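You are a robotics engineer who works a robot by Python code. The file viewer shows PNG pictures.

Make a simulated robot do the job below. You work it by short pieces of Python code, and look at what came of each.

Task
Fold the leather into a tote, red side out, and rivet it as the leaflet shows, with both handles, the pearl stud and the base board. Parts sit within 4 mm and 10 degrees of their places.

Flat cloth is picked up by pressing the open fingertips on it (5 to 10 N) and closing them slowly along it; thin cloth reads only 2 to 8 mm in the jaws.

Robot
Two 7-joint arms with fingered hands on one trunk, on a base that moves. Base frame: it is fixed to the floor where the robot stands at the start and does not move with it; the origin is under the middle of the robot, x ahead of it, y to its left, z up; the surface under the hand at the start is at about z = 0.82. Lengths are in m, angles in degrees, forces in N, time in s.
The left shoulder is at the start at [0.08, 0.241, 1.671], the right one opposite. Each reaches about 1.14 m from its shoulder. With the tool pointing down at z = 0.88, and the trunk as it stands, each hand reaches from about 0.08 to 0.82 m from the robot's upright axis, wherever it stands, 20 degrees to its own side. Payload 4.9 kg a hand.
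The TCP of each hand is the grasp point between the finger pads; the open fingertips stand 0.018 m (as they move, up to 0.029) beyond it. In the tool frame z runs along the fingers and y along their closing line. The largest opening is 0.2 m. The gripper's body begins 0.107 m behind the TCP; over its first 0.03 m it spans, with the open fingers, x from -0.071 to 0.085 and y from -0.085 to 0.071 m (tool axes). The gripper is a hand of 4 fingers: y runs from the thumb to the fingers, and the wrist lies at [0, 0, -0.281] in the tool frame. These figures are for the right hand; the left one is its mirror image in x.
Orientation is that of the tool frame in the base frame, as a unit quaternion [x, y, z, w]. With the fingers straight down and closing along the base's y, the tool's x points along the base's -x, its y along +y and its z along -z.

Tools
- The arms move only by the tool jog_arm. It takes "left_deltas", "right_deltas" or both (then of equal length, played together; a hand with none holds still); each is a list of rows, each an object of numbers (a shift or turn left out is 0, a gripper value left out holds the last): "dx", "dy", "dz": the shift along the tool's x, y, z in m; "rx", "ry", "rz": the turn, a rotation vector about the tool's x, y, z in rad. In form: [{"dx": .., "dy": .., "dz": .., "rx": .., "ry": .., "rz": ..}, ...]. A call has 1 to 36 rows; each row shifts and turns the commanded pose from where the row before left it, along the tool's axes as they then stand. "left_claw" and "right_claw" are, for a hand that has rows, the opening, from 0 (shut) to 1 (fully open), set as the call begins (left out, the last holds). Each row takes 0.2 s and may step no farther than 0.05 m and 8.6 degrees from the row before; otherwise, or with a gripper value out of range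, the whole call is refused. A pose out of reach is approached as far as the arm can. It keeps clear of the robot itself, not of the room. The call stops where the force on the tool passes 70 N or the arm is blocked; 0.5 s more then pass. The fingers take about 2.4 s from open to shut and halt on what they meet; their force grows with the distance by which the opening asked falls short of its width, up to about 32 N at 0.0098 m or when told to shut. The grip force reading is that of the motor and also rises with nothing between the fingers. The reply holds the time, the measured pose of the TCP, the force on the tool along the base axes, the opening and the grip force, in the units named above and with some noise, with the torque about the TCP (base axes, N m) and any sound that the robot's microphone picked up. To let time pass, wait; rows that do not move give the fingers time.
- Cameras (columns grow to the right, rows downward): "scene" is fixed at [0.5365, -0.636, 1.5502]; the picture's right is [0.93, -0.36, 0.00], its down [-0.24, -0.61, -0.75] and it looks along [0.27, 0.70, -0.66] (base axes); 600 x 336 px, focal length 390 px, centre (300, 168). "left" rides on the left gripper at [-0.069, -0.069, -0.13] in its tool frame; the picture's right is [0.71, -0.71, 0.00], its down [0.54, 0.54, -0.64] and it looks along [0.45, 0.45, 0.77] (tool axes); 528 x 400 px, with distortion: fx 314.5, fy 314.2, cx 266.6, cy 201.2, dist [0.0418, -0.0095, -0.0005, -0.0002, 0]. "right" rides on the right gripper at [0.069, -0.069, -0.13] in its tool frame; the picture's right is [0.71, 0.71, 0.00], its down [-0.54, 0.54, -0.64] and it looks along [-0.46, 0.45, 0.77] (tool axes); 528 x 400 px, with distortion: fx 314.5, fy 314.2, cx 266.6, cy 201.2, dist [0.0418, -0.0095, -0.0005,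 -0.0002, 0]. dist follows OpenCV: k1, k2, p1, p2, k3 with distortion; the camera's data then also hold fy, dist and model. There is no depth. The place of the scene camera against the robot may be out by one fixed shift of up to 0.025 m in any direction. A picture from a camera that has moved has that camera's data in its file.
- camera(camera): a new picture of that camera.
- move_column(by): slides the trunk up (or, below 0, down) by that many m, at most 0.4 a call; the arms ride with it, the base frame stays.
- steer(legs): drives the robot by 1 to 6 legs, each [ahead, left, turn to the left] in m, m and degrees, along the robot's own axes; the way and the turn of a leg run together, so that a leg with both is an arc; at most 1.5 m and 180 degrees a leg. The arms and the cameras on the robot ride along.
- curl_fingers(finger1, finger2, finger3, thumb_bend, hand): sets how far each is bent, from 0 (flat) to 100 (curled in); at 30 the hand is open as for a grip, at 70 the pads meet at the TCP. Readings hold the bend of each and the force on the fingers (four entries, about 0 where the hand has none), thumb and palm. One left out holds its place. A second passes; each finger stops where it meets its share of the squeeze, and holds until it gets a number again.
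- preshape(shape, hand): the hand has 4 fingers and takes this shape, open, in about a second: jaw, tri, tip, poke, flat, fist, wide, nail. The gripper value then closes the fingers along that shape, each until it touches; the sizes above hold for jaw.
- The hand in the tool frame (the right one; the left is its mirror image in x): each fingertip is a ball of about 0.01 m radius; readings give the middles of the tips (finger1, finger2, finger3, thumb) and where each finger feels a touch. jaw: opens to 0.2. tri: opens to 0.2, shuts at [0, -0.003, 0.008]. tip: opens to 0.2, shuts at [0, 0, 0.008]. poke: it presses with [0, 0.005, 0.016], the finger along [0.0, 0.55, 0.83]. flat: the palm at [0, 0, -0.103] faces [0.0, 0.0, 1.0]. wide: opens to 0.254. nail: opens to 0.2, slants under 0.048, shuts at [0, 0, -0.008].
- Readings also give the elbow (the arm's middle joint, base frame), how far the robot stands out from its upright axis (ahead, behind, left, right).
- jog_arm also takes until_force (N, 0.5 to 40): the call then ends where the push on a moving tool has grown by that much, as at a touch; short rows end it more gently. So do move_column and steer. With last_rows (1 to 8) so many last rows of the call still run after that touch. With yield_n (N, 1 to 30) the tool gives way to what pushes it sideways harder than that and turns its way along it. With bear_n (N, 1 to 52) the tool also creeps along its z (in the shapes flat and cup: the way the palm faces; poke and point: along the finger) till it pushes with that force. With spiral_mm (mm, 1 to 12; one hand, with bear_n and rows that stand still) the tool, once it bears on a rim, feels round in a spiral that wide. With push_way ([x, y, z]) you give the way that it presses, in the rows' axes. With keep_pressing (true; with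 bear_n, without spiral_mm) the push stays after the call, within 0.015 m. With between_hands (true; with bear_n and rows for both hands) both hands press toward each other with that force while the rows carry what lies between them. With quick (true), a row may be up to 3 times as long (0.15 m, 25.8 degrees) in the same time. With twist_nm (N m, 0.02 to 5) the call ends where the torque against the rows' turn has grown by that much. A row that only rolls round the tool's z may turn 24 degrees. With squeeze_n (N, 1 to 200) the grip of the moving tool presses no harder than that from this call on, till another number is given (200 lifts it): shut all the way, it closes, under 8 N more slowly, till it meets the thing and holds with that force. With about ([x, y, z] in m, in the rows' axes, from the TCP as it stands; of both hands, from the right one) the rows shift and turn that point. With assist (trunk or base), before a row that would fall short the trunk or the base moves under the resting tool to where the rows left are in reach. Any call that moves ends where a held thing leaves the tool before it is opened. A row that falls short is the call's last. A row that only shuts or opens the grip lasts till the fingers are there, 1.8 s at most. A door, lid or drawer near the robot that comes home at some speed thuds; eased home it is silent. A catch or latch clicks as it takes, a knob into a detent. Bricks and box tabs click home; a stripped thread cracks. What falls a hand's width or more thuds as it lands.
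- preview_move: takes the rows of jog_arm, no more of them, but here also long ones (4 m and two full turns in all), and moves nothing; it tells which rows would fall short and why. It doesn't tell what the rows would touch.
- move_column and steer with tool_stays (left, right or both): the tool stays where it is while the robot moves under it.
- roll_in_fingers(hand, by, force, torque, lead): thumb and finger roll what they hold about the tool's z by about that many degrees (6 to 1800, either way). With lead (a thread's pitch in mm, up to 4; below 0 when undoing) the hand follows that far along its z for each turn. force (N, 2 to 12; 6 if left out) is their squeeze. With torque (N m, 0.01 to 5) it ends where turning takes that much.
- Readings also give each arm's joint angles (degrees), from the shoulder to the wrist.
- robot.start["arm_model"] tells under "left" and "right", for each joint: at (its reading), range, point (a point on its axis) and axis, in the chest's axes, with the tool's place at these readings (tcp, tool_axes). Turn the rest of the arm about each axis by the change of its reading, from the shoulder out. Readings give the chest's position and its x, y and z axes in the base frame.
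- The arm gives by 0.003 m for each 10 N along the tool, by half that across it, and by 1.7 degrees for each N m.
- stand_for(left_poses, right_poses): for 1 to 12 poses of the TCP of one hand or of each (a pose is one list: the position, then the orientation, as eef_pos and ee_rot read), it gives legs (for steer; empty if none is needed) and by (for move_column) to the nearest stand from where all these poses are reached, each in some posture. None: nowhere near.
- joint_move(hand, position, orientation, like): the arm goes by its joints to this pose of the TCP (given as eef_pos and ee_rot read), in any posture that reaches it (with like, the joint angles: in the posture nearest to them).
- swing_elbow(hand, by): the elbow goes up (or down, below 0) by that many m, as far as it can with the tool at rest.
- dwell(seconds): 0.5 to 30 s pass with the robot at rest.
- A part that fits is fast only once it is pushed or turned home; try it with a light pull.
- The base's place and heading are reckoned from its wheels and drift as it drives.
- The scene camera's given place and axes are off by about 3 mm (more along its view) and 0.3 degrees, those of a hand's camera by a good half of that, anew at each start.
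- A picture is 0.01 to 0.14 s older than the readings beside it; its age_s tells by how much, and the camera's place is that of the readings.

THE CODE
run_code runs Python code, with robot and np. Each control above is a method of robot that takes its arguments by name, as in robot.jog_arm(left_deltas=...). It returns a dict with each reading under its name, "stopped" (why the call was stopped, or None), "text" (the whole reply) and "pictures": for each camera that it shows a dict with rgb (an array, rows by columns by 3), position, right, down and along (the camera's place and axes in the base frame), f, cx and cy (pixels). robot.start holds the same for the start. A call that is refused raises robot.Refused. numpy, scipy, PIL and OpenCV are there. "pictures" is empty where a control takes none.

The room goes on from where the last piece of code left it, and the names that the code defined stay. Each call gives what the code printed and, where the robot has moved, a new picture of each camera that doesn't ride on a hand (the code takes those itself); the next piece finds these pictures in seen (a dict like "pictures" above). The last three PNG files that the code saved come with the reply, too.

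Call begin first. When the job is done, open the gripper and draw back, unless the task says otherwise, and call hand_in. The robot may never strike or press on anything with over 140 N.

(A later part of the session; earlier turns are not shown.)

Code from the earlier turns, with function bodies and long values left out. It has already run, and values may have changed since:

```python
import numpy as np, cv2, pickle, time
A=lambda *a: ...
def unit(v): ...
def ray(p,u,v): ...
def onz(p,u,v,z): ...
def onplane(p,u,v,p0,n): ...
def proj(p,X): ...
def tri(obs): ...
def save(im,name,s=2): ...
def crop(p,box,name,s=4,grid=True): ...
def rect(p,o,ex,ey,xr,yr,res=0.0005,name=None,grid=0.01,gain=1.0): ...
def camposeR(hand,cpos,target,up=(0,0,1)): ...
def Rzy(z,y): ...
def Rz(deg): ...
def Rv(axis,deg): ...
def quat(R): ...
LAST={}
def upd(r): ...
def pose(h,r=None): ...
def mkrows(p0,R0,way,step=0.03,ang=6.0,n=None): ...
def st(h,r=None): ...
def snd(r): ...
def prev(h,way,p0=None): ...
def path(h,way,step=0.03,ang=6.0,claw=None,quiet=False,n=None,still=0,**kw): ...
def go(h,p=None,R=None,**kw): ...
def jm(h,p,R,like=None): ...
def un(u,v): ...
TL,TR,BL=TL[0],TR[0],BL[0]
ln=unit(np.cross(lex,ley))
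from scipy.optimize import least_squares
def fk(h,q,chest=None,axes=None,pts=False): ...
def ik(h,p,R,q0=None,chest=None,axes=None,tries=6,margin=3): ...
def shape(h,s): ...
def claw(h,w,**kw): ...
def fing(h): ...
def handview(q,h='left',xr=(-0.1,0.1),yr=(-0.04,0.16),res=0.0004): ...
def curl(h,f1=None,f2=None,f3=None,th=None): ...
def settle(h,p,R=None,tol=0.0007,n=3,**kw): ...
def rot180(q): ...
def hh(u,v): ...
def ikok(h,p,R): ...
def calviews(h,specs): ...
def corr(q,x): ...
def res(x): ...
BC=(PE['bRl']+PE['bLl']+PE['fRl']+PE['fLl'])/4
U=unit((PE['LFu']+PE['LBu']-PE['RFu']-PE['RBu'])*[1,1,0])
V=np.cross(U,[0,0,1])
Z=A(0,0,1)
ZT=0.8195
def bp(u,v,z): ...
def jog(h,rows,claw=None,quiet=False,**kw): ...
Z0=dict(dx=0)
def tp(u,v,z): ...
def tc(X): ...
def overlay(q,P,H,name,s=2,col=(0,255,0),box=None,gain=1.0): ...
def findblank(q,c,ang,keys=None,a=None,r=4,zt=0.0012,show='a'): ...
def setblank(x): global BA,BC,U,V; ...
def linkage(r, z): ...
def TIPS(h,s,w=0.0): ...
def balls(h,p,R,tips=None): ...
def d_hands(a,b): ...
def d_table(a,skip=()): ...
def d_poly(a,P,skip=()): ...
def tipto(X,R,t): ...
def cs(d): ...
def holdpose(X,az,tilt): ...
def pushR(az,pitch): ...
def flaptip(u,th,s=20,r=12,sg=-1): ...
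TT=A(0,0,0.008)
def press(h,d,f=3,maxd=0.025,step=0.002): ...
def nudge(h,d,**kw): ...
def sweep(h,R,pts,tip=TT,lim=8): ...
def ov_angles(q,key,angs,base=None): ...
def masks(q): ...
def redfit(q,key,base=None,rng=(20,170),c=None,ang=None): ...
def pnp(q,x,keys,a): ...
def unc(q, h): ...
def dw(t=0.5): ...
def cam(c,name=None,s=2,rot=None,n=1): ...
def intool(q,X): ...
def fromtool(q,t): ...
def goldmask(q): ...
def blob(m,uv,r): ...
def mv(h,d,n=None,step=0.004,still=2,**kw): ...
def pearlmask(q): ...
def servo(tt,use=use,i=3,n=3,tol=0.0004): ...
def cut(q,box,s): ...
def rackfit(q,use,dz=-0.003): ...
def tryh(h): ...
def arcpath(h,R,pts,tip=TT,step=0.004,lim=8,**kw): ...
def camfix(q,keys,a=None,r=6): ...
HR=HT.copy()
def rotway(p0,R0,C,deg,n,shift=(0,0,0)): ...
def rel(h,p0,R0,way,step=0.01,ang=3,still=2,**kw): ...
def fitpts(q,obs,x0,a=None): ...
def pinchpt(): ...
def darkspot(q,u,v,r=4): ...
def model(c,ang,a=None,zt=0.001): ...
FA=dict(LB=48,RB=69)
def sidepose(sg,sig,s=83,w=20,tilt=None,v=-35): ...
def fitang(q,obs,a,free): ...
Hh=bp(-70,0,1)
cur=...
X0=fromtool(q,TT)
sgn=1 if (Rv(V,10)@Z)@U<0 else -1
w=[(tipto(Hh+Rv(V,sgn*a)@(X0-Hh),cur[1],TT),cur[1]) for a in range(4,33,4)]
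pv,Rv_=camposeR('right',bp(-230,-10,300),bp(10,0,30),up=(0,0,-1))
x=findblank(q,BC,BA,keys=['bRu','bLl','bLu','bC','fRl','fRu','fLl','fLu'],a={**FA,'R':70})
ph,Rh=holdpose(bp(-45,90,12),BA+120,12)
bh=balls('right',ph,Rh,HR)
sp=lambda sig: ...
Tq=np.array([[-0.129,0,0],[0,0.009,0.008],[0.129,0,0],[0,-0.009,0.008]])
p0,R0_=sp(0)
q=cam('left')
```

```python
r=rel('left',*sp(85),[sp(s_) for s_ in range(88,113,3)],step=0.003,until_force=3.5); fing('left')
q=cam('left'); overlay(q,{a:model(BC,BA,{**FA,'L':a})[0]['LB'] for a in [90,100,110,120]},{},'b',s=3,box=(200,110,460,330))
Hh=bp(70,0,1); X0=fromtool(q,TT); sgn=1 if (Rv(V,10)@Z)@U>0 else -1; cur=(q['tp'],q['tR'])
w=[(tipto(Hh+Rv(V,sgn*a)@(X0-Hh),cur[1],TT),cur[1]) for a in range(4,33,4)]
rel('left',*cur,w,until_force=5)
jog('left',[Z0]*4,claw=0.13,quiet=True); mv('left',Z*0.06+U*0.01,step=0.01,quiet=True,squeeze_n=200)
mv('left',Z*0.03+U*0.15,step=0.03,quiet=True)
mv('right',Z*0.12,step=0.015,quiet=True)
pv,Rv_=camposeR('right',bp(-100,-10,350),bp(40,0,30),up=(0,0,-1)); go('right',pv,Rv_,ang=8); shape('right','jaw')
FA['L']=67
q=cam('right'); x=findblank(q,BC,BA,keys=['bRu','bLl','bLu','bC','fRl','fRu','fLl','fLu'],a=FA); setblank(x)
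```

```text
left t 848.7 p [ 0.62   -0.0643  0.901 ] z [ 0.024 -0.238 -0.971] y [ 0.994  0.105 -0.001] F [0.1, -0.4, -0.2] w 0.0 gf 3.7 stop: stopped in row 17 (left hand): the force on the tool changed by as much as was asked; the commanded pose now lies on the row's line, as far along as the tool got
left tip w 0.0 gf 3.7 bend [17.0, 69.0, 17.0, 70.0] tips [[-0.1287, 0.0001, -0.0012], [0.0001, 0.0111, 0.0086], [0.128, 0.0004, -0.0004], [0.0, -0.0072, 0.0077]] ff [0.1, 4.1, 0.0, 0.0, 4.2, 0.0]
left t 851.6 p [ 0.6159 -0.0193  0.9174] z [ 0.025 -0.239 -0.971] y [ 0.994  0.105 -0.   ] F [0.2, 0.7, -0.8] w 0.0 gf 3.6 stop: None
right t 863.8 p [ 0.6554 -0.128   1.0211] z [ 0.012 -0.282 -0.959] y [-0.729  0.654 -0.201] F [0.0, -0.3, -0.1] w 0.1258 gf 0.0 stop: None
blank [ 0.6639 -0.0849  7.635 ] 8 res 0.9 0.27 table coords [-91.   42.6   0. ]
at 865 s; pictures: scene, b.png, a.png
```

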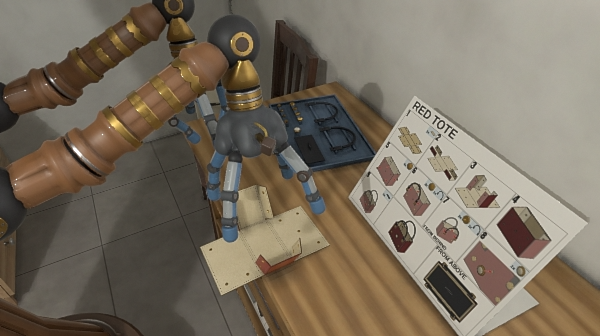

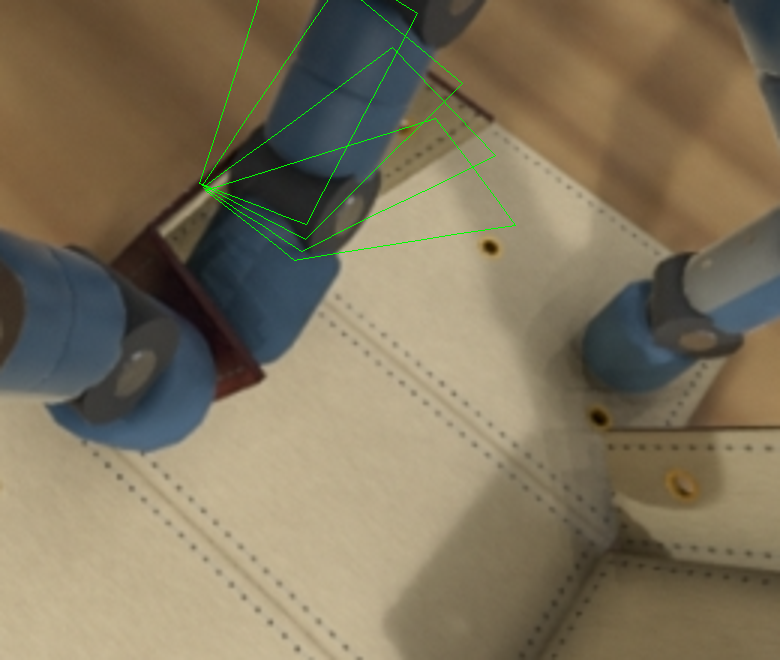

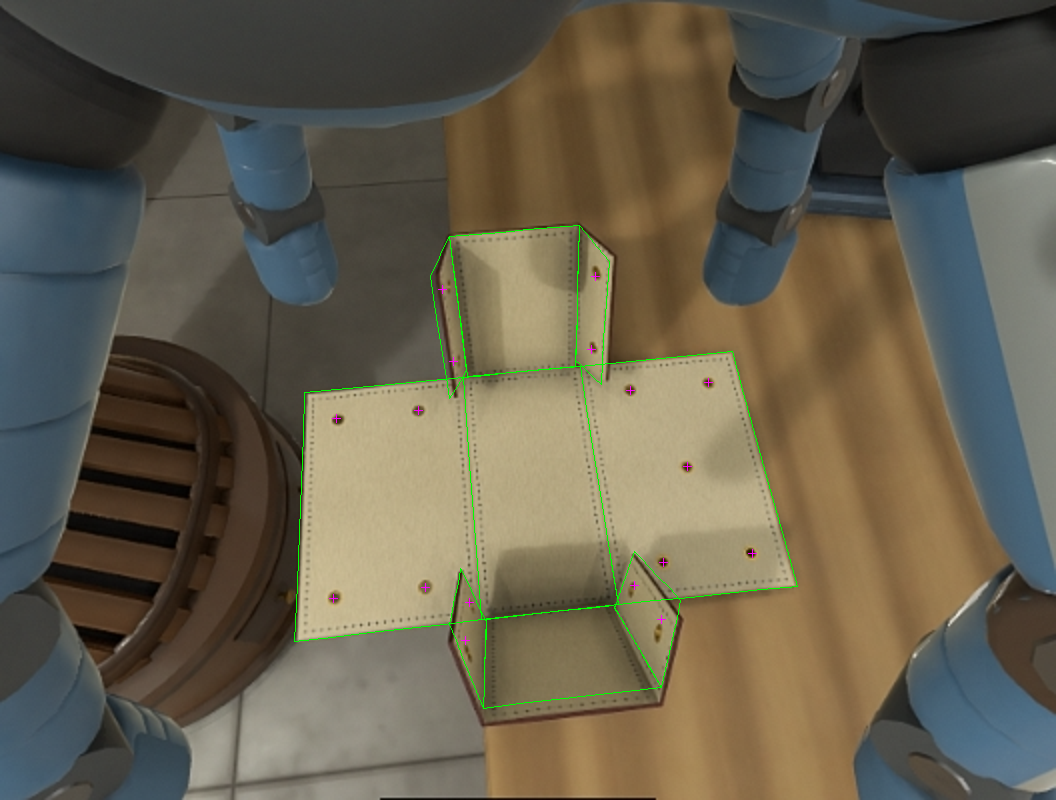

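```python
FA=dict(L=67,R=63,LF=76,LB=70,RF=74,RB=70)
ph,Rh=holdpose(bp(-10,2,12),BA+165,10); bh=balls('right',ph,Rh,HR); print(ik('right',ph,Rh,q0=[1,37,-19,46,0,-77,-150]),d_poly(bh,model(BC,BA,{**FA,'F':100})[0],['f2.tip','f2.2']),d_table(bh,['f2']))
def walltip(u,th,s=80,r=12,sg=-1):
    c_,s_=cs(th); return bp(u,sg*(36+s*c_+r*s_),1+s*s_-r*c_)
for pitch,yaw,roll in [(30,-10,0),(35,-15,0),(40,-20,0),(35,-20,-30)]:
    Rp=pushR(BA+yaw,pitch)@Rz(roll); out=[]
    for th in [-5,20,45,70,100]:
        b=balls('left',tipto(walltip(10,th,s=84),Rp,TT),Rp,TIPS('left','poke')); Pm=model(BC,BA,{**FA,'F':max(th,0)})[0]
        out.append((d_hands(b,bh)[0],d_poly(b,Pm,['th'])[0],d_poly(b,Pm,['th.tip'])[0]))
    print(pitch,yaw,roll,out,ik('left',walltip(10,0),Rp,q0=[-17,-14,-12,92,-31,-40,70],tries=2))
```

```text
(np.float64(0.0), array([  -1.,   29.,  -20.,   59.,    5.,  -78., -154.])) (16, 'f2.0', 'F') (20, 'f3.tip')
30 -10 0 [(98, -2, -2), (98, 3, 3), (83, 9, 7), (61, 16, 8), (23, 0, 0)] (np.float64(0.0), array([-29.,  -4., -24.,  75., -67., -47.,  88.]))
35 -15 0 [(91, -6, -6), (98, -1, -1), (83, 4, 4), (61, 10, 8), (23, -5, -5)] (np.float64(0.0), array([-26.,  -6., -22.,  81., -56., -42.,  72.]))
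40 -20 0 [(85, -6, -6), (92, -1, -1), (83, 0, 0), (61, 5, 5), (23, -3, -3)] (np.float64(0.0), array([-25.,  -7., -19.,  84., -42., -40.,  55.]))
35 -20 -30 [(94, 11, 7), (98, 14, 3), (83, 21, 6), (61, 26, 8), (23, 7, 7)] (np.float64(0.0), array([-22.,  -8., -22.,  82., -53., -35.,  94.]))
at 865 s; pictures: none, as the robot has not moved
```

```python
Rp=pushR(BA-20,35)@Rz(-30)
shape('left','poke')
path('left',[(A(0.55,0.2,1.0),pose('left')[1]),(tipto(bp(120,-190,90),Rp,TT),Rp)],ang=8); print(LAST['left_joint angles'])
claw('right',0.2); curl('right',14,30,62,62); dw(2)
path('right',[(ph+Z*0.16,Rh)],ang=8); fing('right'); print(LAST['right_joint angles'])
go('right',ph+Z*0.012,Rh,step=0.015,until_force=4)
press('right',-Z,3); mv('right',-Z*0.003); fing('right')
path('left',[(tipto(bp(10,-175,20),Rp,TT),Rp),(tipto(bp(10,-165,-26),Rp,TT),Rp)],step=0.02)
arcpath('left',Rp,[bp(10,-122,-26)],step=0.008,lim=4)
q=cam('left'); overlay(q,*model(BC,BA,FA),'a',s=1.5); q=cam('right'); overlay(q,*model(BC,BA,FA),'b',s=1.5)
```

```text
>> left hand out of reach, approached as far as the arm can: row 11 (row 11: the arm would meet the robot's body; short by 0.009 m and 2.0 degrees)
left t 870.0 p [0.4564 0.0171 0.9163] z [ 0.782 -0.182 -0.596] y [0.615 0.375 0.694] F [-0.4, 0.0, 1.1] w 0.0 gf 0.1 stop: None
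[-2.4, -33.5, -22.5, 114.7, -27.4, -31.3, 49.2]
right t 878.6 p [ 0.776  -0.111   1.0137] z [ 0.169 -0.024 -0.985] y [-0.977  0.128 -0.171] F [-0.5, 0.2, -0.1] w 0.1224 gf 0.0 stop: None
right fingers w 0.1224 gf 0.0 bend [14.0, 30.0, 62.0, 62.0] tips [[0.1348, 0.0003, -0.0062], [0.0005, 0.1102, 0.009], [-0.0283, -0.0006, 0.0087], [0.0004, -0.03, 0.0079]] ff [0.0, 0.0, 0.0, 0.0, 0.1, 0.0]
[-20.5, 29.8, 12.6, 80.0, -9.3, -99.3, -165.8]
right t 885.2 p [ 0.7692 -0.1074  0.8696] z [ 0.172 -0.024 -0.985] y [-0.976  0.13  -0.174] F [0.2, -0.3, 1.0] w 0.1224 gf 0.1 stop: None
right t 887.4 p [ 0.772  -0.1081  0.8578] z [ 0.169 -0.024 -0.985] y [-0.977  0.128 -0.171] F [0.3, 0.8, -0.1] w 0.1224 gf 0.1 stop: stopped in row 8 (right hand): the force on the tool changed by as much as was asked; the commanded pose now lies on the row's line, as far along as the tool got
right t 888.2 p [ 0.7721 -0.1068  0.8579] z [ 0.161 -0.023 -0.987] y [-0.978  0.13  -0.163] F [2.1, -0.5, 4.0] w 0.1224 gf 1.8 stop: None
right fingers w 0.1224 gf 1.8 bend [14.0, 30.0, 62.0, 62.0] tips [[0.1348, 0.0003, -0.0062], [0.0002, 0.1104, 0.0094], [-0.0283, -0.0006, 0.0087], [0.0004, -0.03, 0.0079]] ff [0.0, 4.7, 0.0, 0.0, 0.0, 0.0]
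left t 890.7 p [ 0.4932 -0.0964  0.7981] z [ 0.797 -0.177 -0.577] y [0.596 0.38  0.707] F [-0.4, 0.0, -0.8] w 0.0 gf 0.1 stop: None
left tip [  10.3 -121.2  -27.1] F [0.1, 0.0, 0.3] ff [0.1, 0.1, 0.0, 0.1, 0.0] None
at 894 s; pictures: scene, a.png, b.png
```

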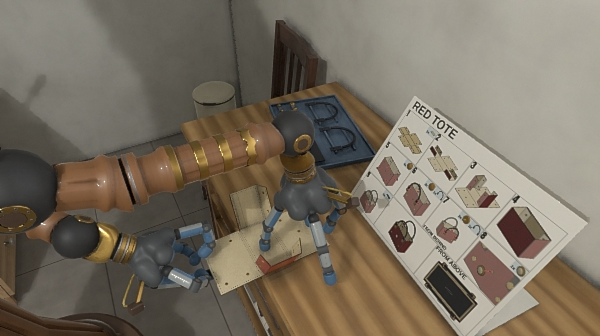

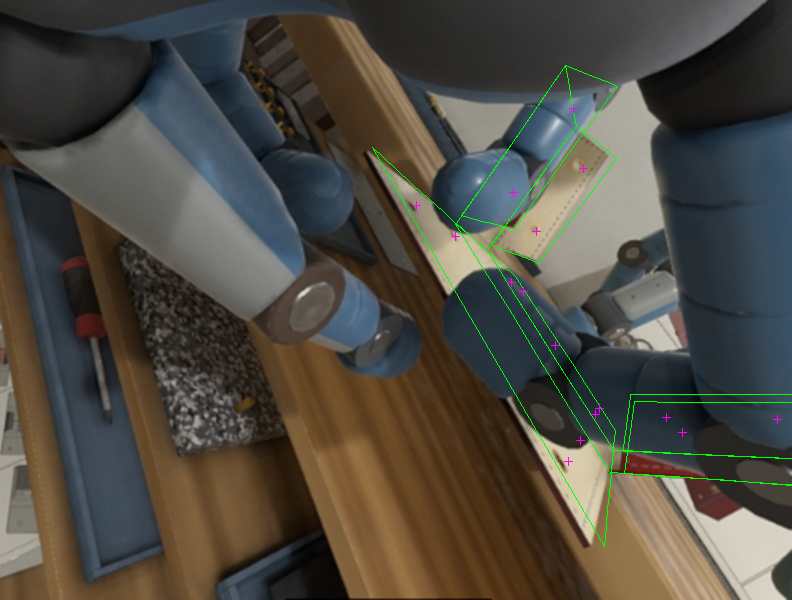

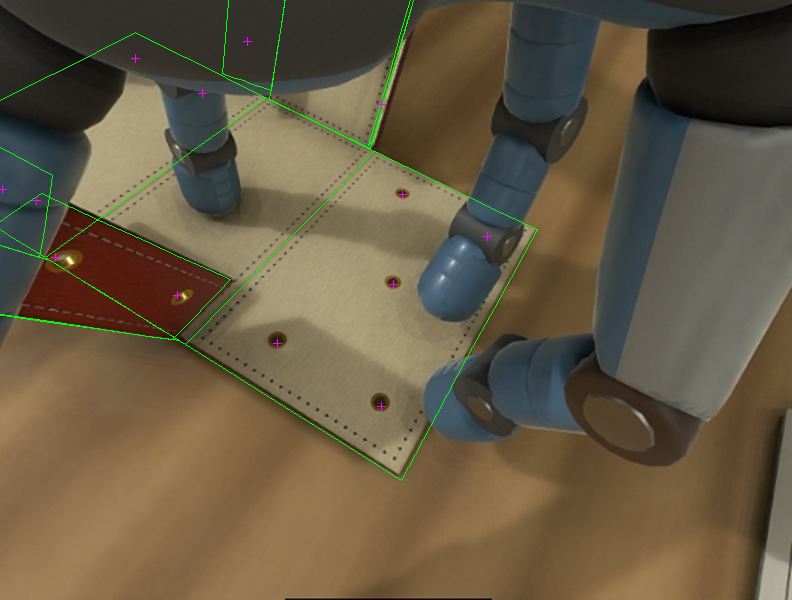

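```python
arcpath('left',Rp,[walltip(10,th,s=84) for th in range(-5,76,10)],step=0.005,lim=6); a=cut(cam('scene'),(190,160,340,300),4); qa=cam('right')
arcpath('left',Rp,[walltip(10,th,s=84) for th in (84,93)],step=0.004,lim=4); b=cut(cam('scene'),(190,160,340,300),4); q=cam('right')
save(np.hstack([a,b]),'a',1); overlay(q,*model(BC,BA,{**FA,'F':93}),'b',s=1.5); cam('left','c',1.5)
```

```text
left tip [ 11.7 -71.8  78. ] F [0.0, 0.1, -0.1] ff [0.0, 0.0, 0.0, 0.0, 0.5] None
left tip [ 10.3 -42.8  86.5] F [-1.3, -0.2, 0.0] ff [0.1, 0.0, 0.1, 0.0, 0.7] None
at 903 s; pictures: scene, a.png, b.png, c.png
```

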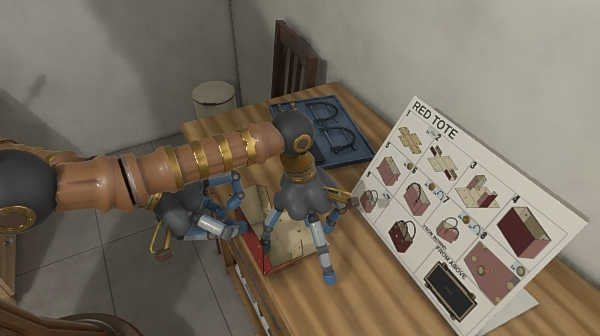

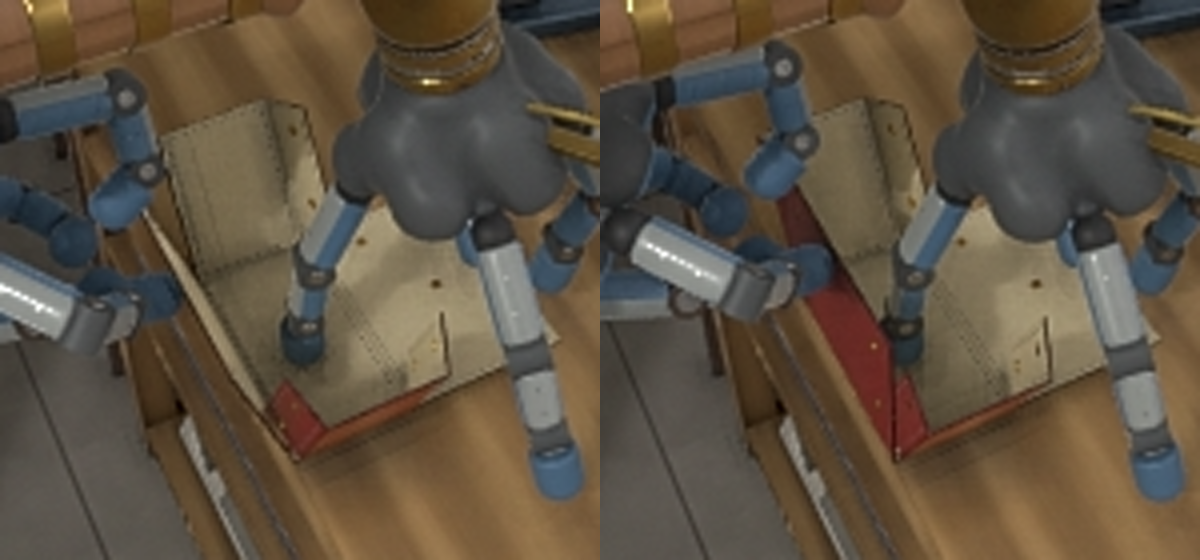

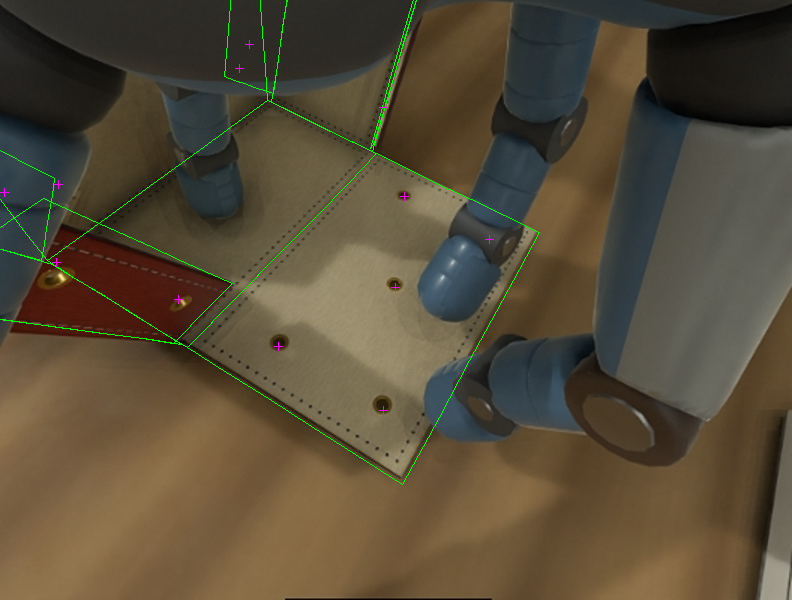

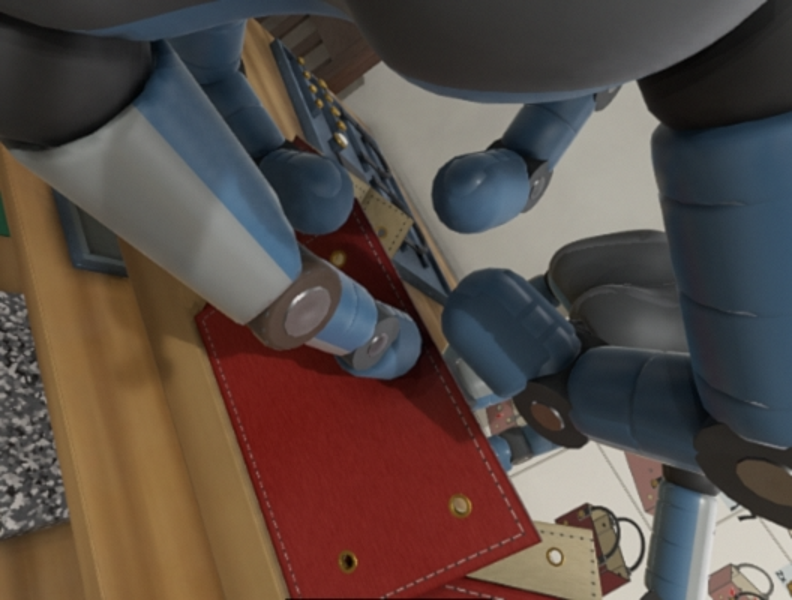

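```python
arcpath('left',Rp,[walltip(10,th,s=84) for th in (80,65,50,38)],step=0.006,lim=5)
mv('right',Z*0.05,step=0.012,quiet=True)
def rolled(rho,a):
    Rr_=Rv(U,rho); Hh=bp(0,36,1); c=Hh+Rr_@(bp(0,0,0)-Hh)
    return model(c,(U,Rr_@V,Rr_@Z),{**a,'B':rho})
def rolltip(u,rho,s=76):
    Hh=bp(0,36,1); return Hh+Rv(U,rho)@(walltip(u,92,s=s)-Hh)
print(Rv(U,90)@Z,V)
def d_leaf(b): return round(1000*min(((b[0][:,:3]-BL)@ln-b[0][:,3])))
FA.update(F=52,R=58)
for u_,az in [(-15,125),(-20,135),(-20,115)]:
    ph,Rh=holdpose(bp(u_,122,12),BA+az,9); bh=balls('right',ph,Rh); out=[]
    for rho in [0,30,60,75,85]:
        Rp2=pushR(BA-20,np.interp(rho,[0,85],[35,62]))@Rz(-30); b=balls('left',tipto(rolltip(22,rho),Rp2,TT),Rp2); Pm=rolled(rho,{**FA,'F':92})[0]
        out.append((d_hands(b,bh)[0],d_poly(b,Pm,['th.tip'])[0],d_poly(bh,{k:v for k,v in Pm.items() if k!='B'})))
    print(u_,az,d_leaf(bh),d_table(bh,['f2']),ik('right',ph,Rh,tries=1),out)
```

```text
left tip [   7.4 -109.9   42.2] F [-0.8, 0.0, 0.6] ff [0.1, 0.0, 0.0, 0.0, 0.0] None
[ 0.9911  0.1329 -0.    ] [0.9911 0.1329 0.    ]
-15 125 40 (17, 'f3.tip') (np.float64(5.1), array([ -10.,   55.,   17.,   11.,  -24.,  -59., -122.])) [(151, 9, (55, 'f1.1', 'R')), (109, 8, (33, 'f1.1', 'R')), (52, 6, (26, 'f1.0', 'R')), (22, 4, (6, 'f2.0', 'F')), (2, 3, (-12, 'f2.0', 'F'))]
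-20 135 32 (17, 'f3.tip') (np.float64(9.7), array([ -10.,   55.,   17.,   11.,  -22.,  -57., -132.])) [(152, 9, (70, 'f2.2', 'RB')), (111, 8, (52, 'f1.1', 'RB')), (63, 6, (38, 'f2.0', 'F')), (33, 4, (8, 'f2.0', 'F')), (13, 3, (-11, 'f2.0', 'F'))]
-20 115 48 (17, 'f3.tip') (np.float64(0.1), array([  -9.,   55.,   13.,   11.,  -21.,  -62., -112.])) [(152, 9, (35, 'f1.1', 'R')), (104, 8, (25, 'f1.1', 'R')), (45, 6, (16, 'f1.0', 'R')), (14, 4, (5, 'f2.0', 'F')), (-5, 3, (-12, 'f2.0', 'F'))]
at 909 s; pictures: scene
```

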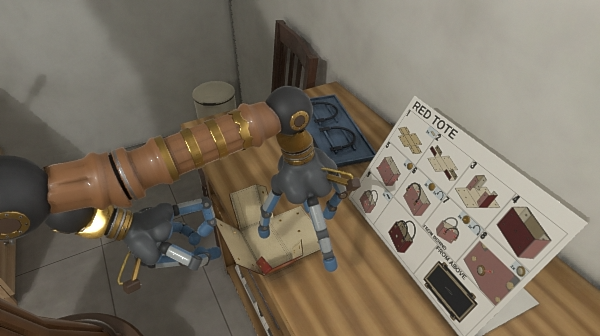

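```python
mv('right',Z*0.09,step=0.02,quiet=True)
r=upd(robot.move_column(by=-0.06,tool_stays='both')); print(LAST['chest position'],r['stopped'])
ph,Rh=holdpose(bp(-20,122,12),BA+125,9)
path('right',[(ph+Z*0.12,Rh),(ph+Z*0.012,Rh)],ang=8,step=0.02)
press('right',-Z,3); mv('right',-Z*0.003); fing('right')
q=cam('right'); overlay(q,*model(BC,BA,FA),'a',s=1.5)
arcpath('left',Rp,[walltip(22,th,s=78) for th in (42,55,70,84,92)],step=0.006,lim=5)
save(cut(cam('scene'),(190,160,360,300),4),'b',1)
```

```text
[0.0046, -0.0009, 1.5068] None
right t 914.8 p [ 0.8614 -0.1671  0.8668] z [ 0.105 -0.115 -0.988] y [-0.673  0.723 -0.156] F [0.1, 0.4, 0.0] w 0.1223 gf 0.1 stop: None
right t 917.1 p [ 0.8619 -0.168   0.8556] z [ 0.102 -0.112 -0.988] y [-0.675  0.722 -0.151] F [-0.4, -0.1, 1.7] w 0.1223 gf 0.9 stop: stopped in row 9 (right hand): the force on the tool changed by as much as was asked; the commanded pose now lies on the row's line, as far along as the tool got
right t 918.1 p [ 0.8606 -0.1672  0.8546] z [ 0.099 -0.105 -0.99 ] y [-0.673  0.726 -0.144] F [-0.1, 0.4, 5.3] w 0.1223 gf 2.0 stop: None
right fingers w 0.1223 gf 2.0 bend [14.0, 30.0, 62.0, 62.0] tips [[0.1348, 0.0003, -0.0062], [-0.0005, 0.1093, 0.0078], [-0.0283, -0.0006, 0.0087], [0.0004, -0.03, 0.0079]] ff [0.0, 4.9, 0.0, 0.0, 0.1, 0.0]
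left tip [ 23.4 -45.2  82.4] F [-0.4, -0.4, 0.1] ff [0.0, 0.0, 0.0, 0.1, 0.5] None
at 922 s; pictures: scene, a.png, b.png
```

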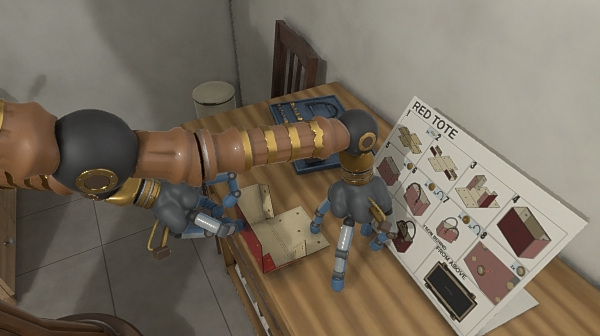

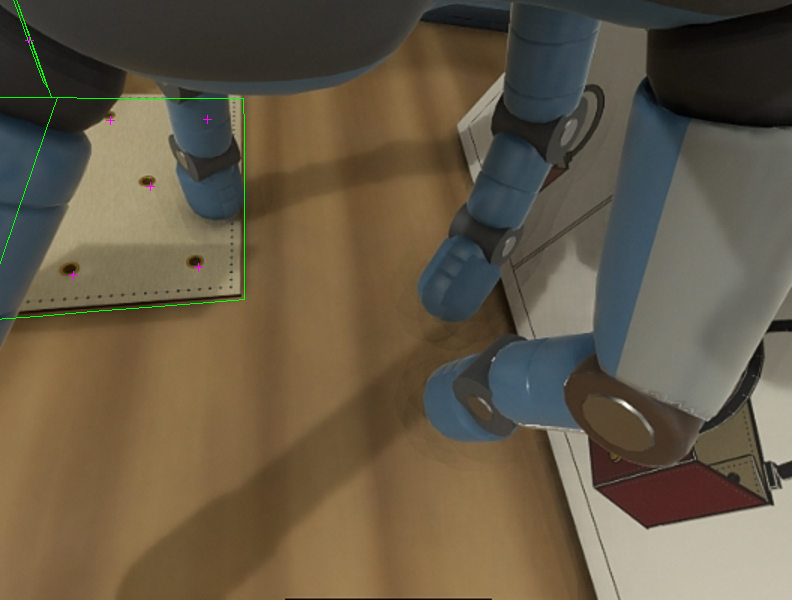

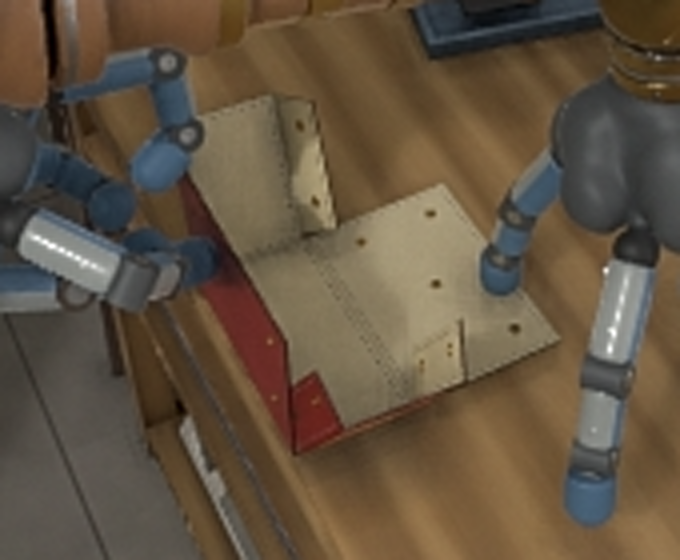

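```python
def rollpose(rho,s=74):
    R_=pushR(BA-20,np.interp(rho,[0,85],[35,62]))@Rz(-30); return tipto(rolltip(22,rho,s),R_,TT),R_
q=cam('left')
rel('left',q['tp'],Rp,[rollpose(r_) for r_ in range(5,36,5)],step=0.006,until_force=4); fing('left'); a=cut(cam('scene'),(190,160,360,300),4)
save(a,'a',1); overlay(cam('left'),*rolled(35,{**FA,'F':92}),'b',s=1.5)
```

```text
left t 926.0 p [ 0.6666 -0.059   0.9348] z [ 0.679 -0.147 -0.719] y [0.714 0.36  0.6  ] F [-0.9, -0.5, 1.1] w 0.0 gf 0.0 stop: None
left poke w 0.0 gf 0.0 bend [75.0, 75.0, 75.0, 82.0] tips [[-0.0338, 0.0002, -0.0391], [0.0, 0.0348, -0.0392], [0.0336, 0.0, -0.0391], [0.0006, 0.0007, 0.0071]] ff [0.0, 0.1, 0.0, 0.0, 1.0, 0.0]
at 926 s; pictures: scene, a.png, b.png
```

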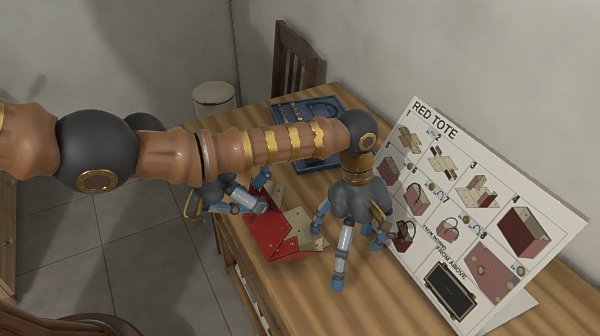

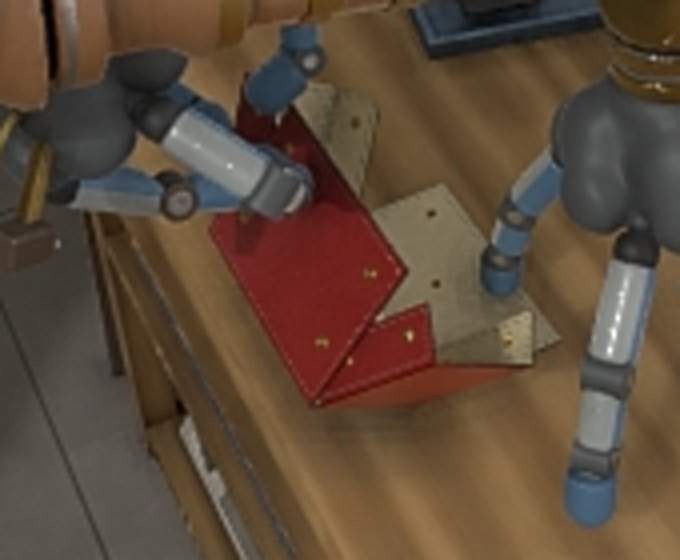

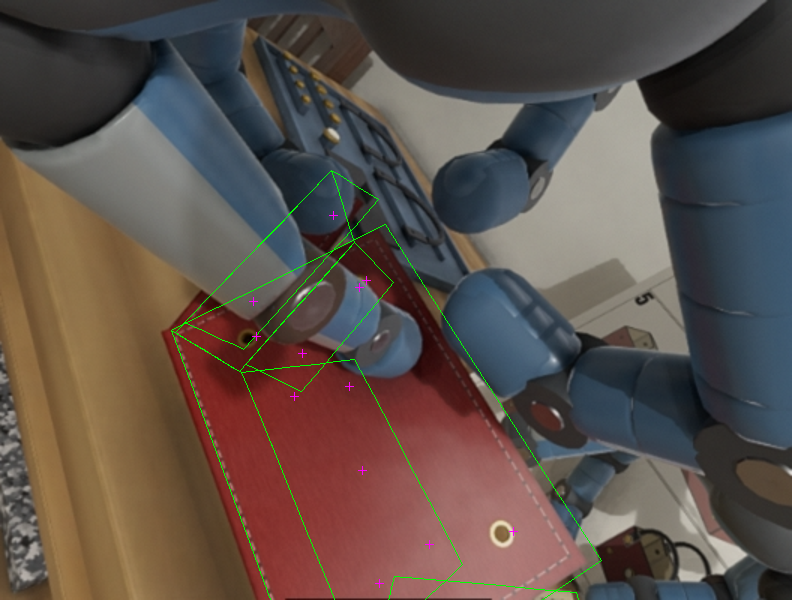

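```python
rel('left',*rollpose(35),[rollpose(r_) for r_ in range(40,76,5)],step=0.006,until_force=4); fing('left'); st('right'); a=cut(cam('scene'),(190,150,360,300),4)
save(a,'a',1); overlay(cam('right'),*rolled(72,{**FA,'F':92}),'b',s=1.5)
```

```text
left t 930.2 p [ 0.7419 -0.0486  0.9249] z [ 0.503 -0.105 -0.858] y [0.832 0.328 0.448] F [-0.4, 0.2, 0.6] w 0.0 gf 0.0 stop: None
left poke w 0.0 gf 0.0 bend [75.0, 75.0, 75.0, 80.0] tips [[-0.0338, 0.0002, -0.0391], [0.0, 0.0348, -0.0392], [0.0336, 0.0, -0.0391], [0.0001, -0.0003, 0.0083]] ff [0.0, 0.0, 0.0, 0.0, 0.5, 0.1]
right t 930.2 p [ 0.859  -0.1667  0.8539] z [ 0.096 -0.102 -0.99 ] y [-0.678  0.722 -0.14 ] F [-1.0, 0.9, 5.6] w 0.1223 gf 2.6 stop: None
at 930 s; pictures: scene, a.png, b.png
```

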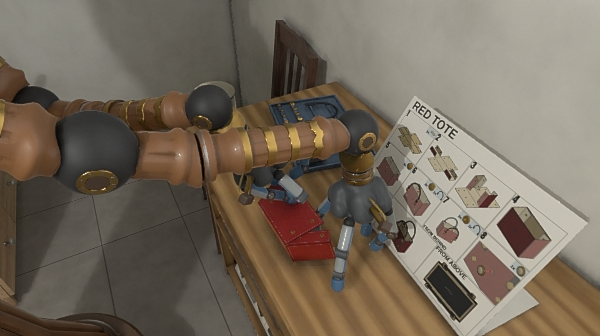

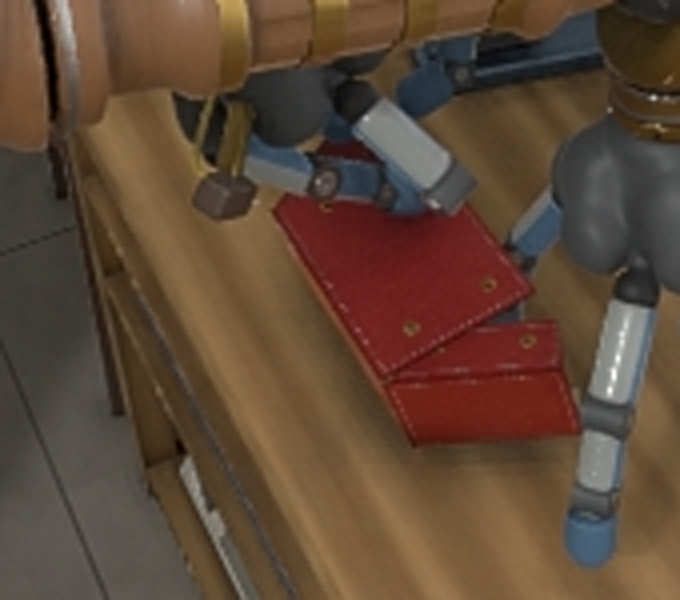

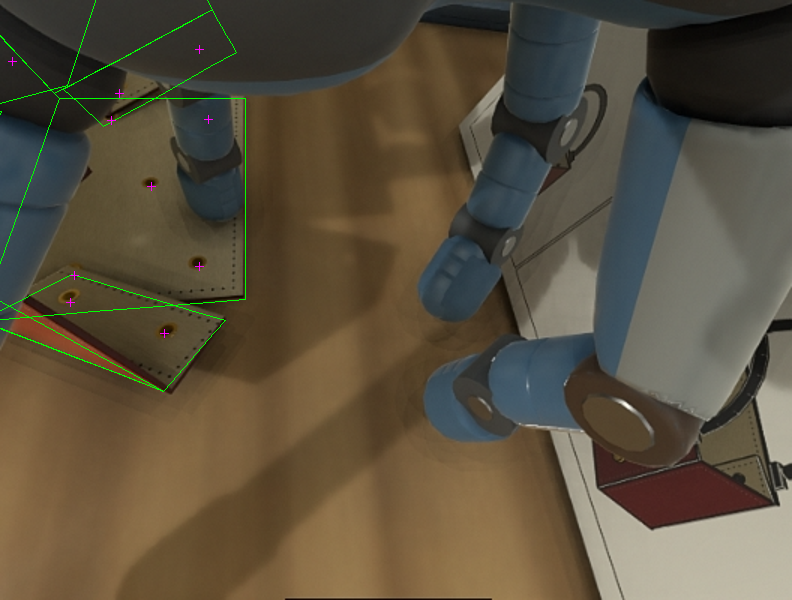

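```python
rel('left',*rollpose(75),[rollpose(r_) for r_ in range(70,-1,-5)]+[(tipto(walltip(22,th,s=80),Rp,TT),Rp) for th in (80,65,50,40)],step=0.007,until_force=4); a=cut(cam('scene'),(190,150,360,300),4)
mv('right',Z*0.03-V*0.004,step=0.004,quiet=True); mv('right',Z*0.035-V*0.004,step=0.004,quiet=True); mv('right',Z*0.05+V*0.0,step=0.006)
b=cut(cam('scene'),(190,150,360,300),4); save(np.hstack([a,b]),'a',1)
```

```text
left t 940.6 p [ 0.5489 -0.0782  0.8674] z [ 0.799 -0.175 -0.575] y [0.593 0.384 0.708] F [-0.1, 0.1, -0.3] w 0.0 gf 0.1 stop: None
right t 947.3 p [ 0.8498 -0.1686  0.9695] z [ 0.102 -0.112 -0.988] y [-0.673  0.724 -0.151] F [0.0, 0.2, -0.6] w 0.1223 gf 0.2 stop: None
at 947 s; pictures: scene, a.png
```

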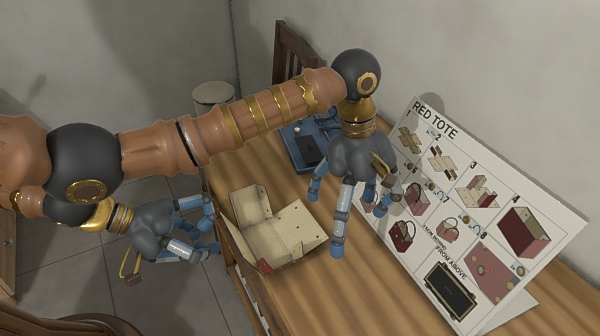

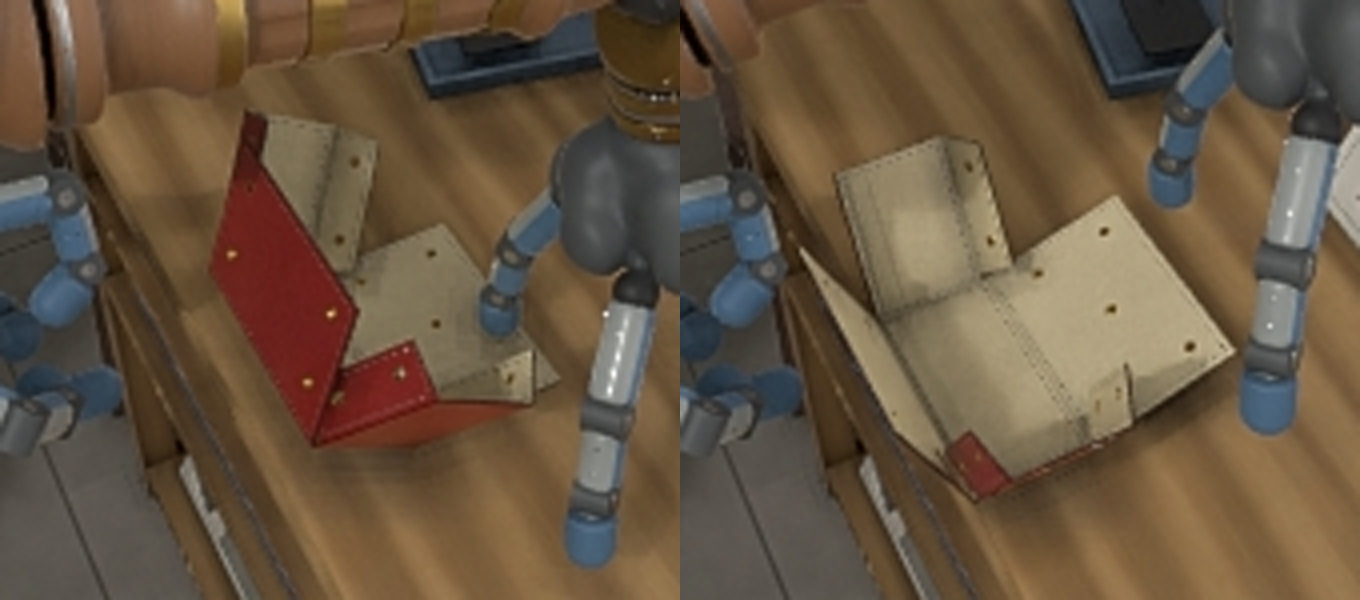

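```python
mv('left',Z*0.08+U*0.2-V*0.01,step=0.03,quiet=True)
pv,Rv_=camposeR('right',bp(-80,-10,370),bp(45,0,30),up=(0,0,-1)); go('right',pv,Rv_,ang=8); shape('right','jaw')
FA.update(B=28)
q=cam('right'); overlay(q,*model(BC,BA,FA),'a',s=3,box=(100,90,430,390))
```

```text
right t 951.6 p [ 0.6618 -0.1166  1.0348] z [ 0.025 -0.342 -0.939] y [-0.739  0.626 -0.248] F [-0.3, -0.5, 1.2] w 0.1223 gf 0.0 stop: None
at 953 s; pictures: scene, a.png
```

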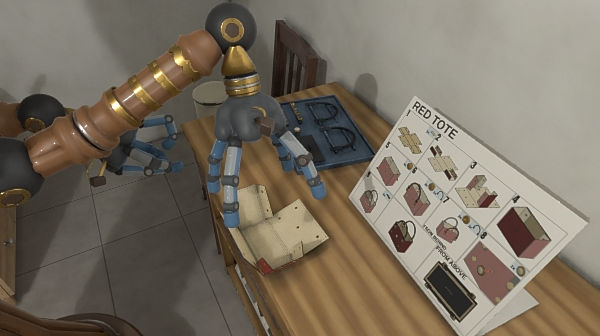

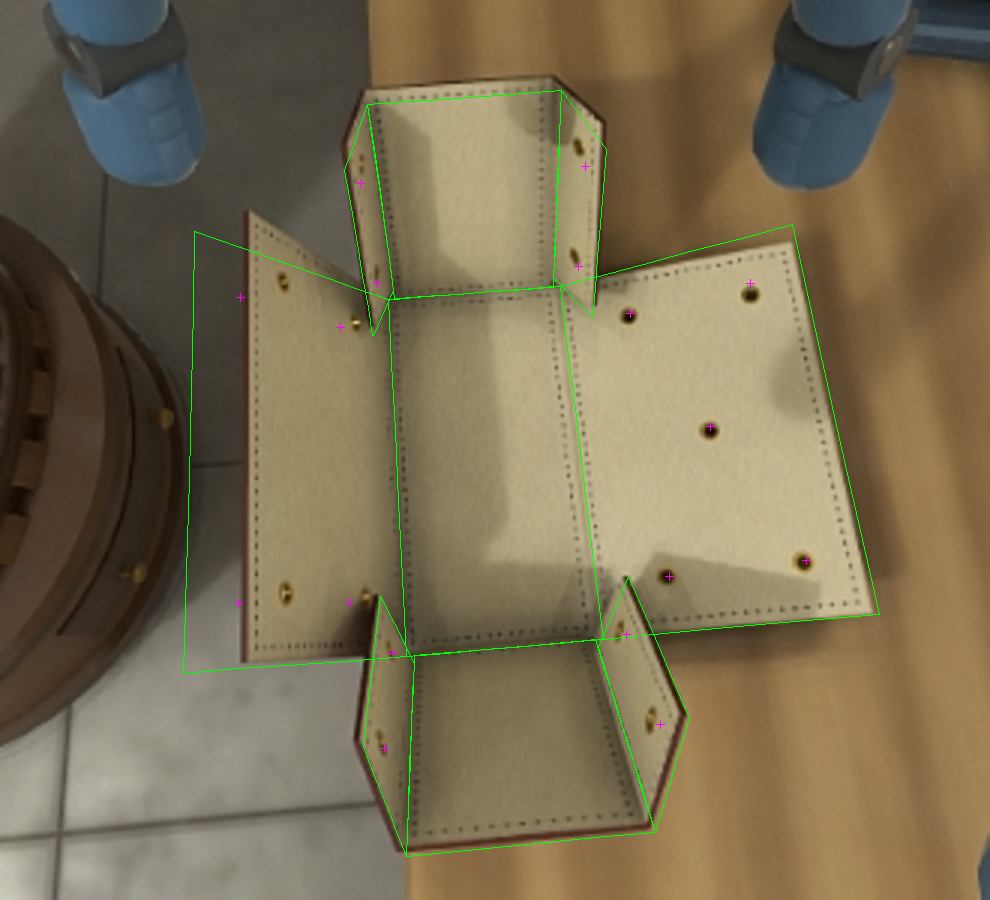

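```python
def px(u,v,box,s): return A(box[0]+(u+0.5)/s-0.5,box[1]+(v+0.5)/s-0.5)
def fitall(q,obs,a,free,box,s,corners={}):
    def f(y):
        P,H=model(y[:2],y[2],{**a,**dict(zip(free,y[3:]))},0.0012)
        return np.concatenate([proj(q,H[k])-px(*d,box,s) for k,d in obs.items()]+[proj(q,P[k[0]][k[1]])-px(*d,box,s) for k,d in corners.items()])
    r=least_squares(f,np.r_[BC[:2],BA,[a[k] for k in free]],x_scale=[.001,.001]+[.5]*(1+len(free))); print(r.x[:3],dict(zip(free,np.round(r.x[3:],1))),np.abs(r.fun).max()); return r.x[:3],dict(zip(free,r.x[3:]))
x,an=fitall(q,{'bLl':(628,316),'bLu':(750,295),'bC':(710,431),'bRl':(667,577),'bRu':(804,562),'fLu':(283,282),'fLl':(356,324),'fRu':(286,594),'fRl':(366,596),'LBu':(578,147),'LBl':(574,257),'RBu':(651,720),'RBl':(620,630),'LFu':(361,165),'RFu':(380,741)},FA,['F','B','L','R','LF','LB','RF','RB'],(100,90),3,{('L',3):(363,89),('L',2):(555,77),('R',3):(401,852),('R',2):(650,825)})
setblank(x); FA.update(an); print(tc(BC))
BT=np.array([[0,0.146,-0.013],[15,0.131,-0.004],[30,0.110,0.008],[45,0.073,0.009],[60,0.035,0.008],[70,0.010,0.008]])
def rz_of(b): return np.interp(b,BT[:,0],BT[:,1]),np.interp(b,BT[:,0],BT[:,2])
def b_of(r): return float(np.interp(-r,-BT[:,1],BT[:,0]))
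def tipsB(h,b):
    m=1 if h=='right' else -1
    return np.array([d*rz_of(x)[0]+Z*rz_of(x)[1] for d,x in zip([A(m,0,0),A(0,1,0),A(-m,0,0),A(0,-1,0)],b)])
def Rtilt(t): return Rzy(-Z*cs(t)[0]-V*cs(t)[1],V)
for t,vc,zc,b in [(15,28,56,(0,28,0,8)),(15,24,58,(0,24,0,10)),(12,22,52,(0,22,0,8))]:
    R_=Rtilt(t); p_=bp(0,vc,zc); T=tipsB('right',b); bl=balls('right',p_,R_,T); Pm=model(BC,BA,FA)[0]
    print([np.round(1000*A((x-BC)@U,(x-BC)@V,x[2]-ZT)) for x in p_+T@R_.T],[d_poly(bl,{k:Pm[k]}) for k in 'FBLR'],ik('right',p_,R_,q0=[20,40,-60,50,40,-80,0],tries=1))
```

```text
[ 0.6625 -0.0848  7.6675] {'F': np.float64(68.1), 'B': np.float64(16.8), 'L': np.float64(61.4), 'R': np.float64(58.8), 'LF': np.float64(81.6), 'LB': np.float64(69.2), 'RF': np.float64(75.8), 'RB': np.float64(73.0)} 1.0159642747420605
[-90.7  41.2   0. ]
[array([146.,  31.,  69.]), array([ -0., 135.,  21.]), array([-146.,   31.,   69.]), array([  -0., -103.,  100.])] [(19, 'th.2', 'F'), (-3, 'f2.2', 'B'), (7, 'f1.1', 'L'), (5, 'f3.1', 'R')] (np.float64(0.0), array([  12.,   44.,  -57.,   58.,   42., -101.,   26.]))
[array([146.,  27.,  71.]), array([ -0., 138.,  24.]), array([-146.,   27.,   71.]), array([   0., -106.,  100.])] [(22, 'th.2', 'F'), (-1, 'f2.tip', 'B'), (8, 'f1.1', 'L'), (6, 'f3.1', 'R')] (np.float64(0.0), array([  13.,   44.,  -57.,   60.,   42., -101.,   27.]))
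[array([146.,  25.,  65.]), array([  0., 140.,  25.]), array([-146.,   25.,   65.]), array([   0., -111.,   89.])] [(20, 'th.1', 'F'), (1, 'f2.tip', 'B'), (4, 'f1.1', 'L'), (3, 'f3.1', 'R')] (np.float64(0.0), array([  15.,   41.,  -58.,   64.,   40., -100.,   27.]))
at 953 s; pictures: none, as the robot has not moved
```

```python
Pm=model(BC,BA,FA)[0]
def onepose(tilt,bth=59,v=4,dz=0):
    R_=Rtilt(-tilt); return tipto(bp(0,v,12+dz),R_,A(0,-rz_of(bth)[0],0.008)),R_
for tilt,b2,th in [(0,31,17),(4,36,25),(9,40,33),(15,46,42),(15,56,55),(15,70,90)]:
    p_,R_=onepose(tilt); T=tipsB('right',(0,b2,0,59)); bl=balls('right',p_,R_,T); Pm=model(BC,BA,{**FA,'B':th})[0]
    X=p_+R_@T[1]-BC
    print(tilt,b2,np.round(1000*A(X@V,X@Z)),[d_poly(bl,{k:Pm[k]}) for k in ['F','B','L','R','LB','RB']],d_table(bl,['th']))
pv,Rv_=camposeR('left',bp(370,70,130),bp(0,70,110),up=(0,0,-1)); print(pv,ik('left',pv,Rv_),d_hands(balls('left',pv,Rv_,TIPS('left','poke')),bl),d_table(balls('left',pv,Rv_,TIPS('left','jaw',0.2))))
```

```text
0 31 [149.  12.] [(14, 'th.0', 'F'), (9, 'f2.2', 'B'), (-4, 'f1.1', 'L'), (-3, 'f3.1', 'R'), (-10, 'f1.0', 'LB'), (-11, 'f3.0', 'RB')] (0, 'f2.tip')
4 36 [136.  21.] [(10, 'th.0', 'F'), (3, 'f2.2', 'B'), (-9, 'f1.1', 'L'), (-7, 'f3.1', 'R'), (-10, 'f1.1', 'LB'), (-11, 'f3.1', 'RB')] (9, 'f2.tip')
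9 40 [125.  31.] [(5, 'th.0', 'F'), (-1, 'f2.1', 'B'), (-9, 'f1.1', 'L'), (-10, 'f3.1', 'R'), (-8, 'f1.1', 'LB'), (-10, 'f3.1', 'RB')] (19, 'f2.tip')
15 46 [109.  39.] [(-2, 'th.0', 'F'), (-7, 'f2.1', 'B'), (-7, 'f1.1', 'L'), (-11, 'f3.1', 'R'), (-2, 'f1.1', 'LB'), (-3, 'f3.1', 'RB')] (28, 'f2.tip')
15 56 [84. 33.] [(-2, 'th.0', 'F'), (-4, 'f2.1', 'B'), (-7, 'f1.1', 'L'), (-11, 'f3.1', 'R'), (-2, 'f1.1', 'LB'), (-3, 'f3.1', 'RB')] (22, 'f2.tip')
15 70 [50. 24.] [(-2, 'th.0', 'F'), (1, 'f2.tip', 'B'), (-7, 'f1.1', 'L'), (-11, 'f3.1', 'R'), (-2, 'f1.1', 'LB'), (-3, 'f3.1', 'RB')] (13, 'f2.tip')
[0.704  0.1311 0.9318] (np.float64(0.0), array([  52.,   64., -110.,   79.,  -63.,   42.,   59.])) (68, 'th.tip', 'f1.2') (39, 'f1.tip')
at 953 s; pictures: none, as the robot has not moved
```

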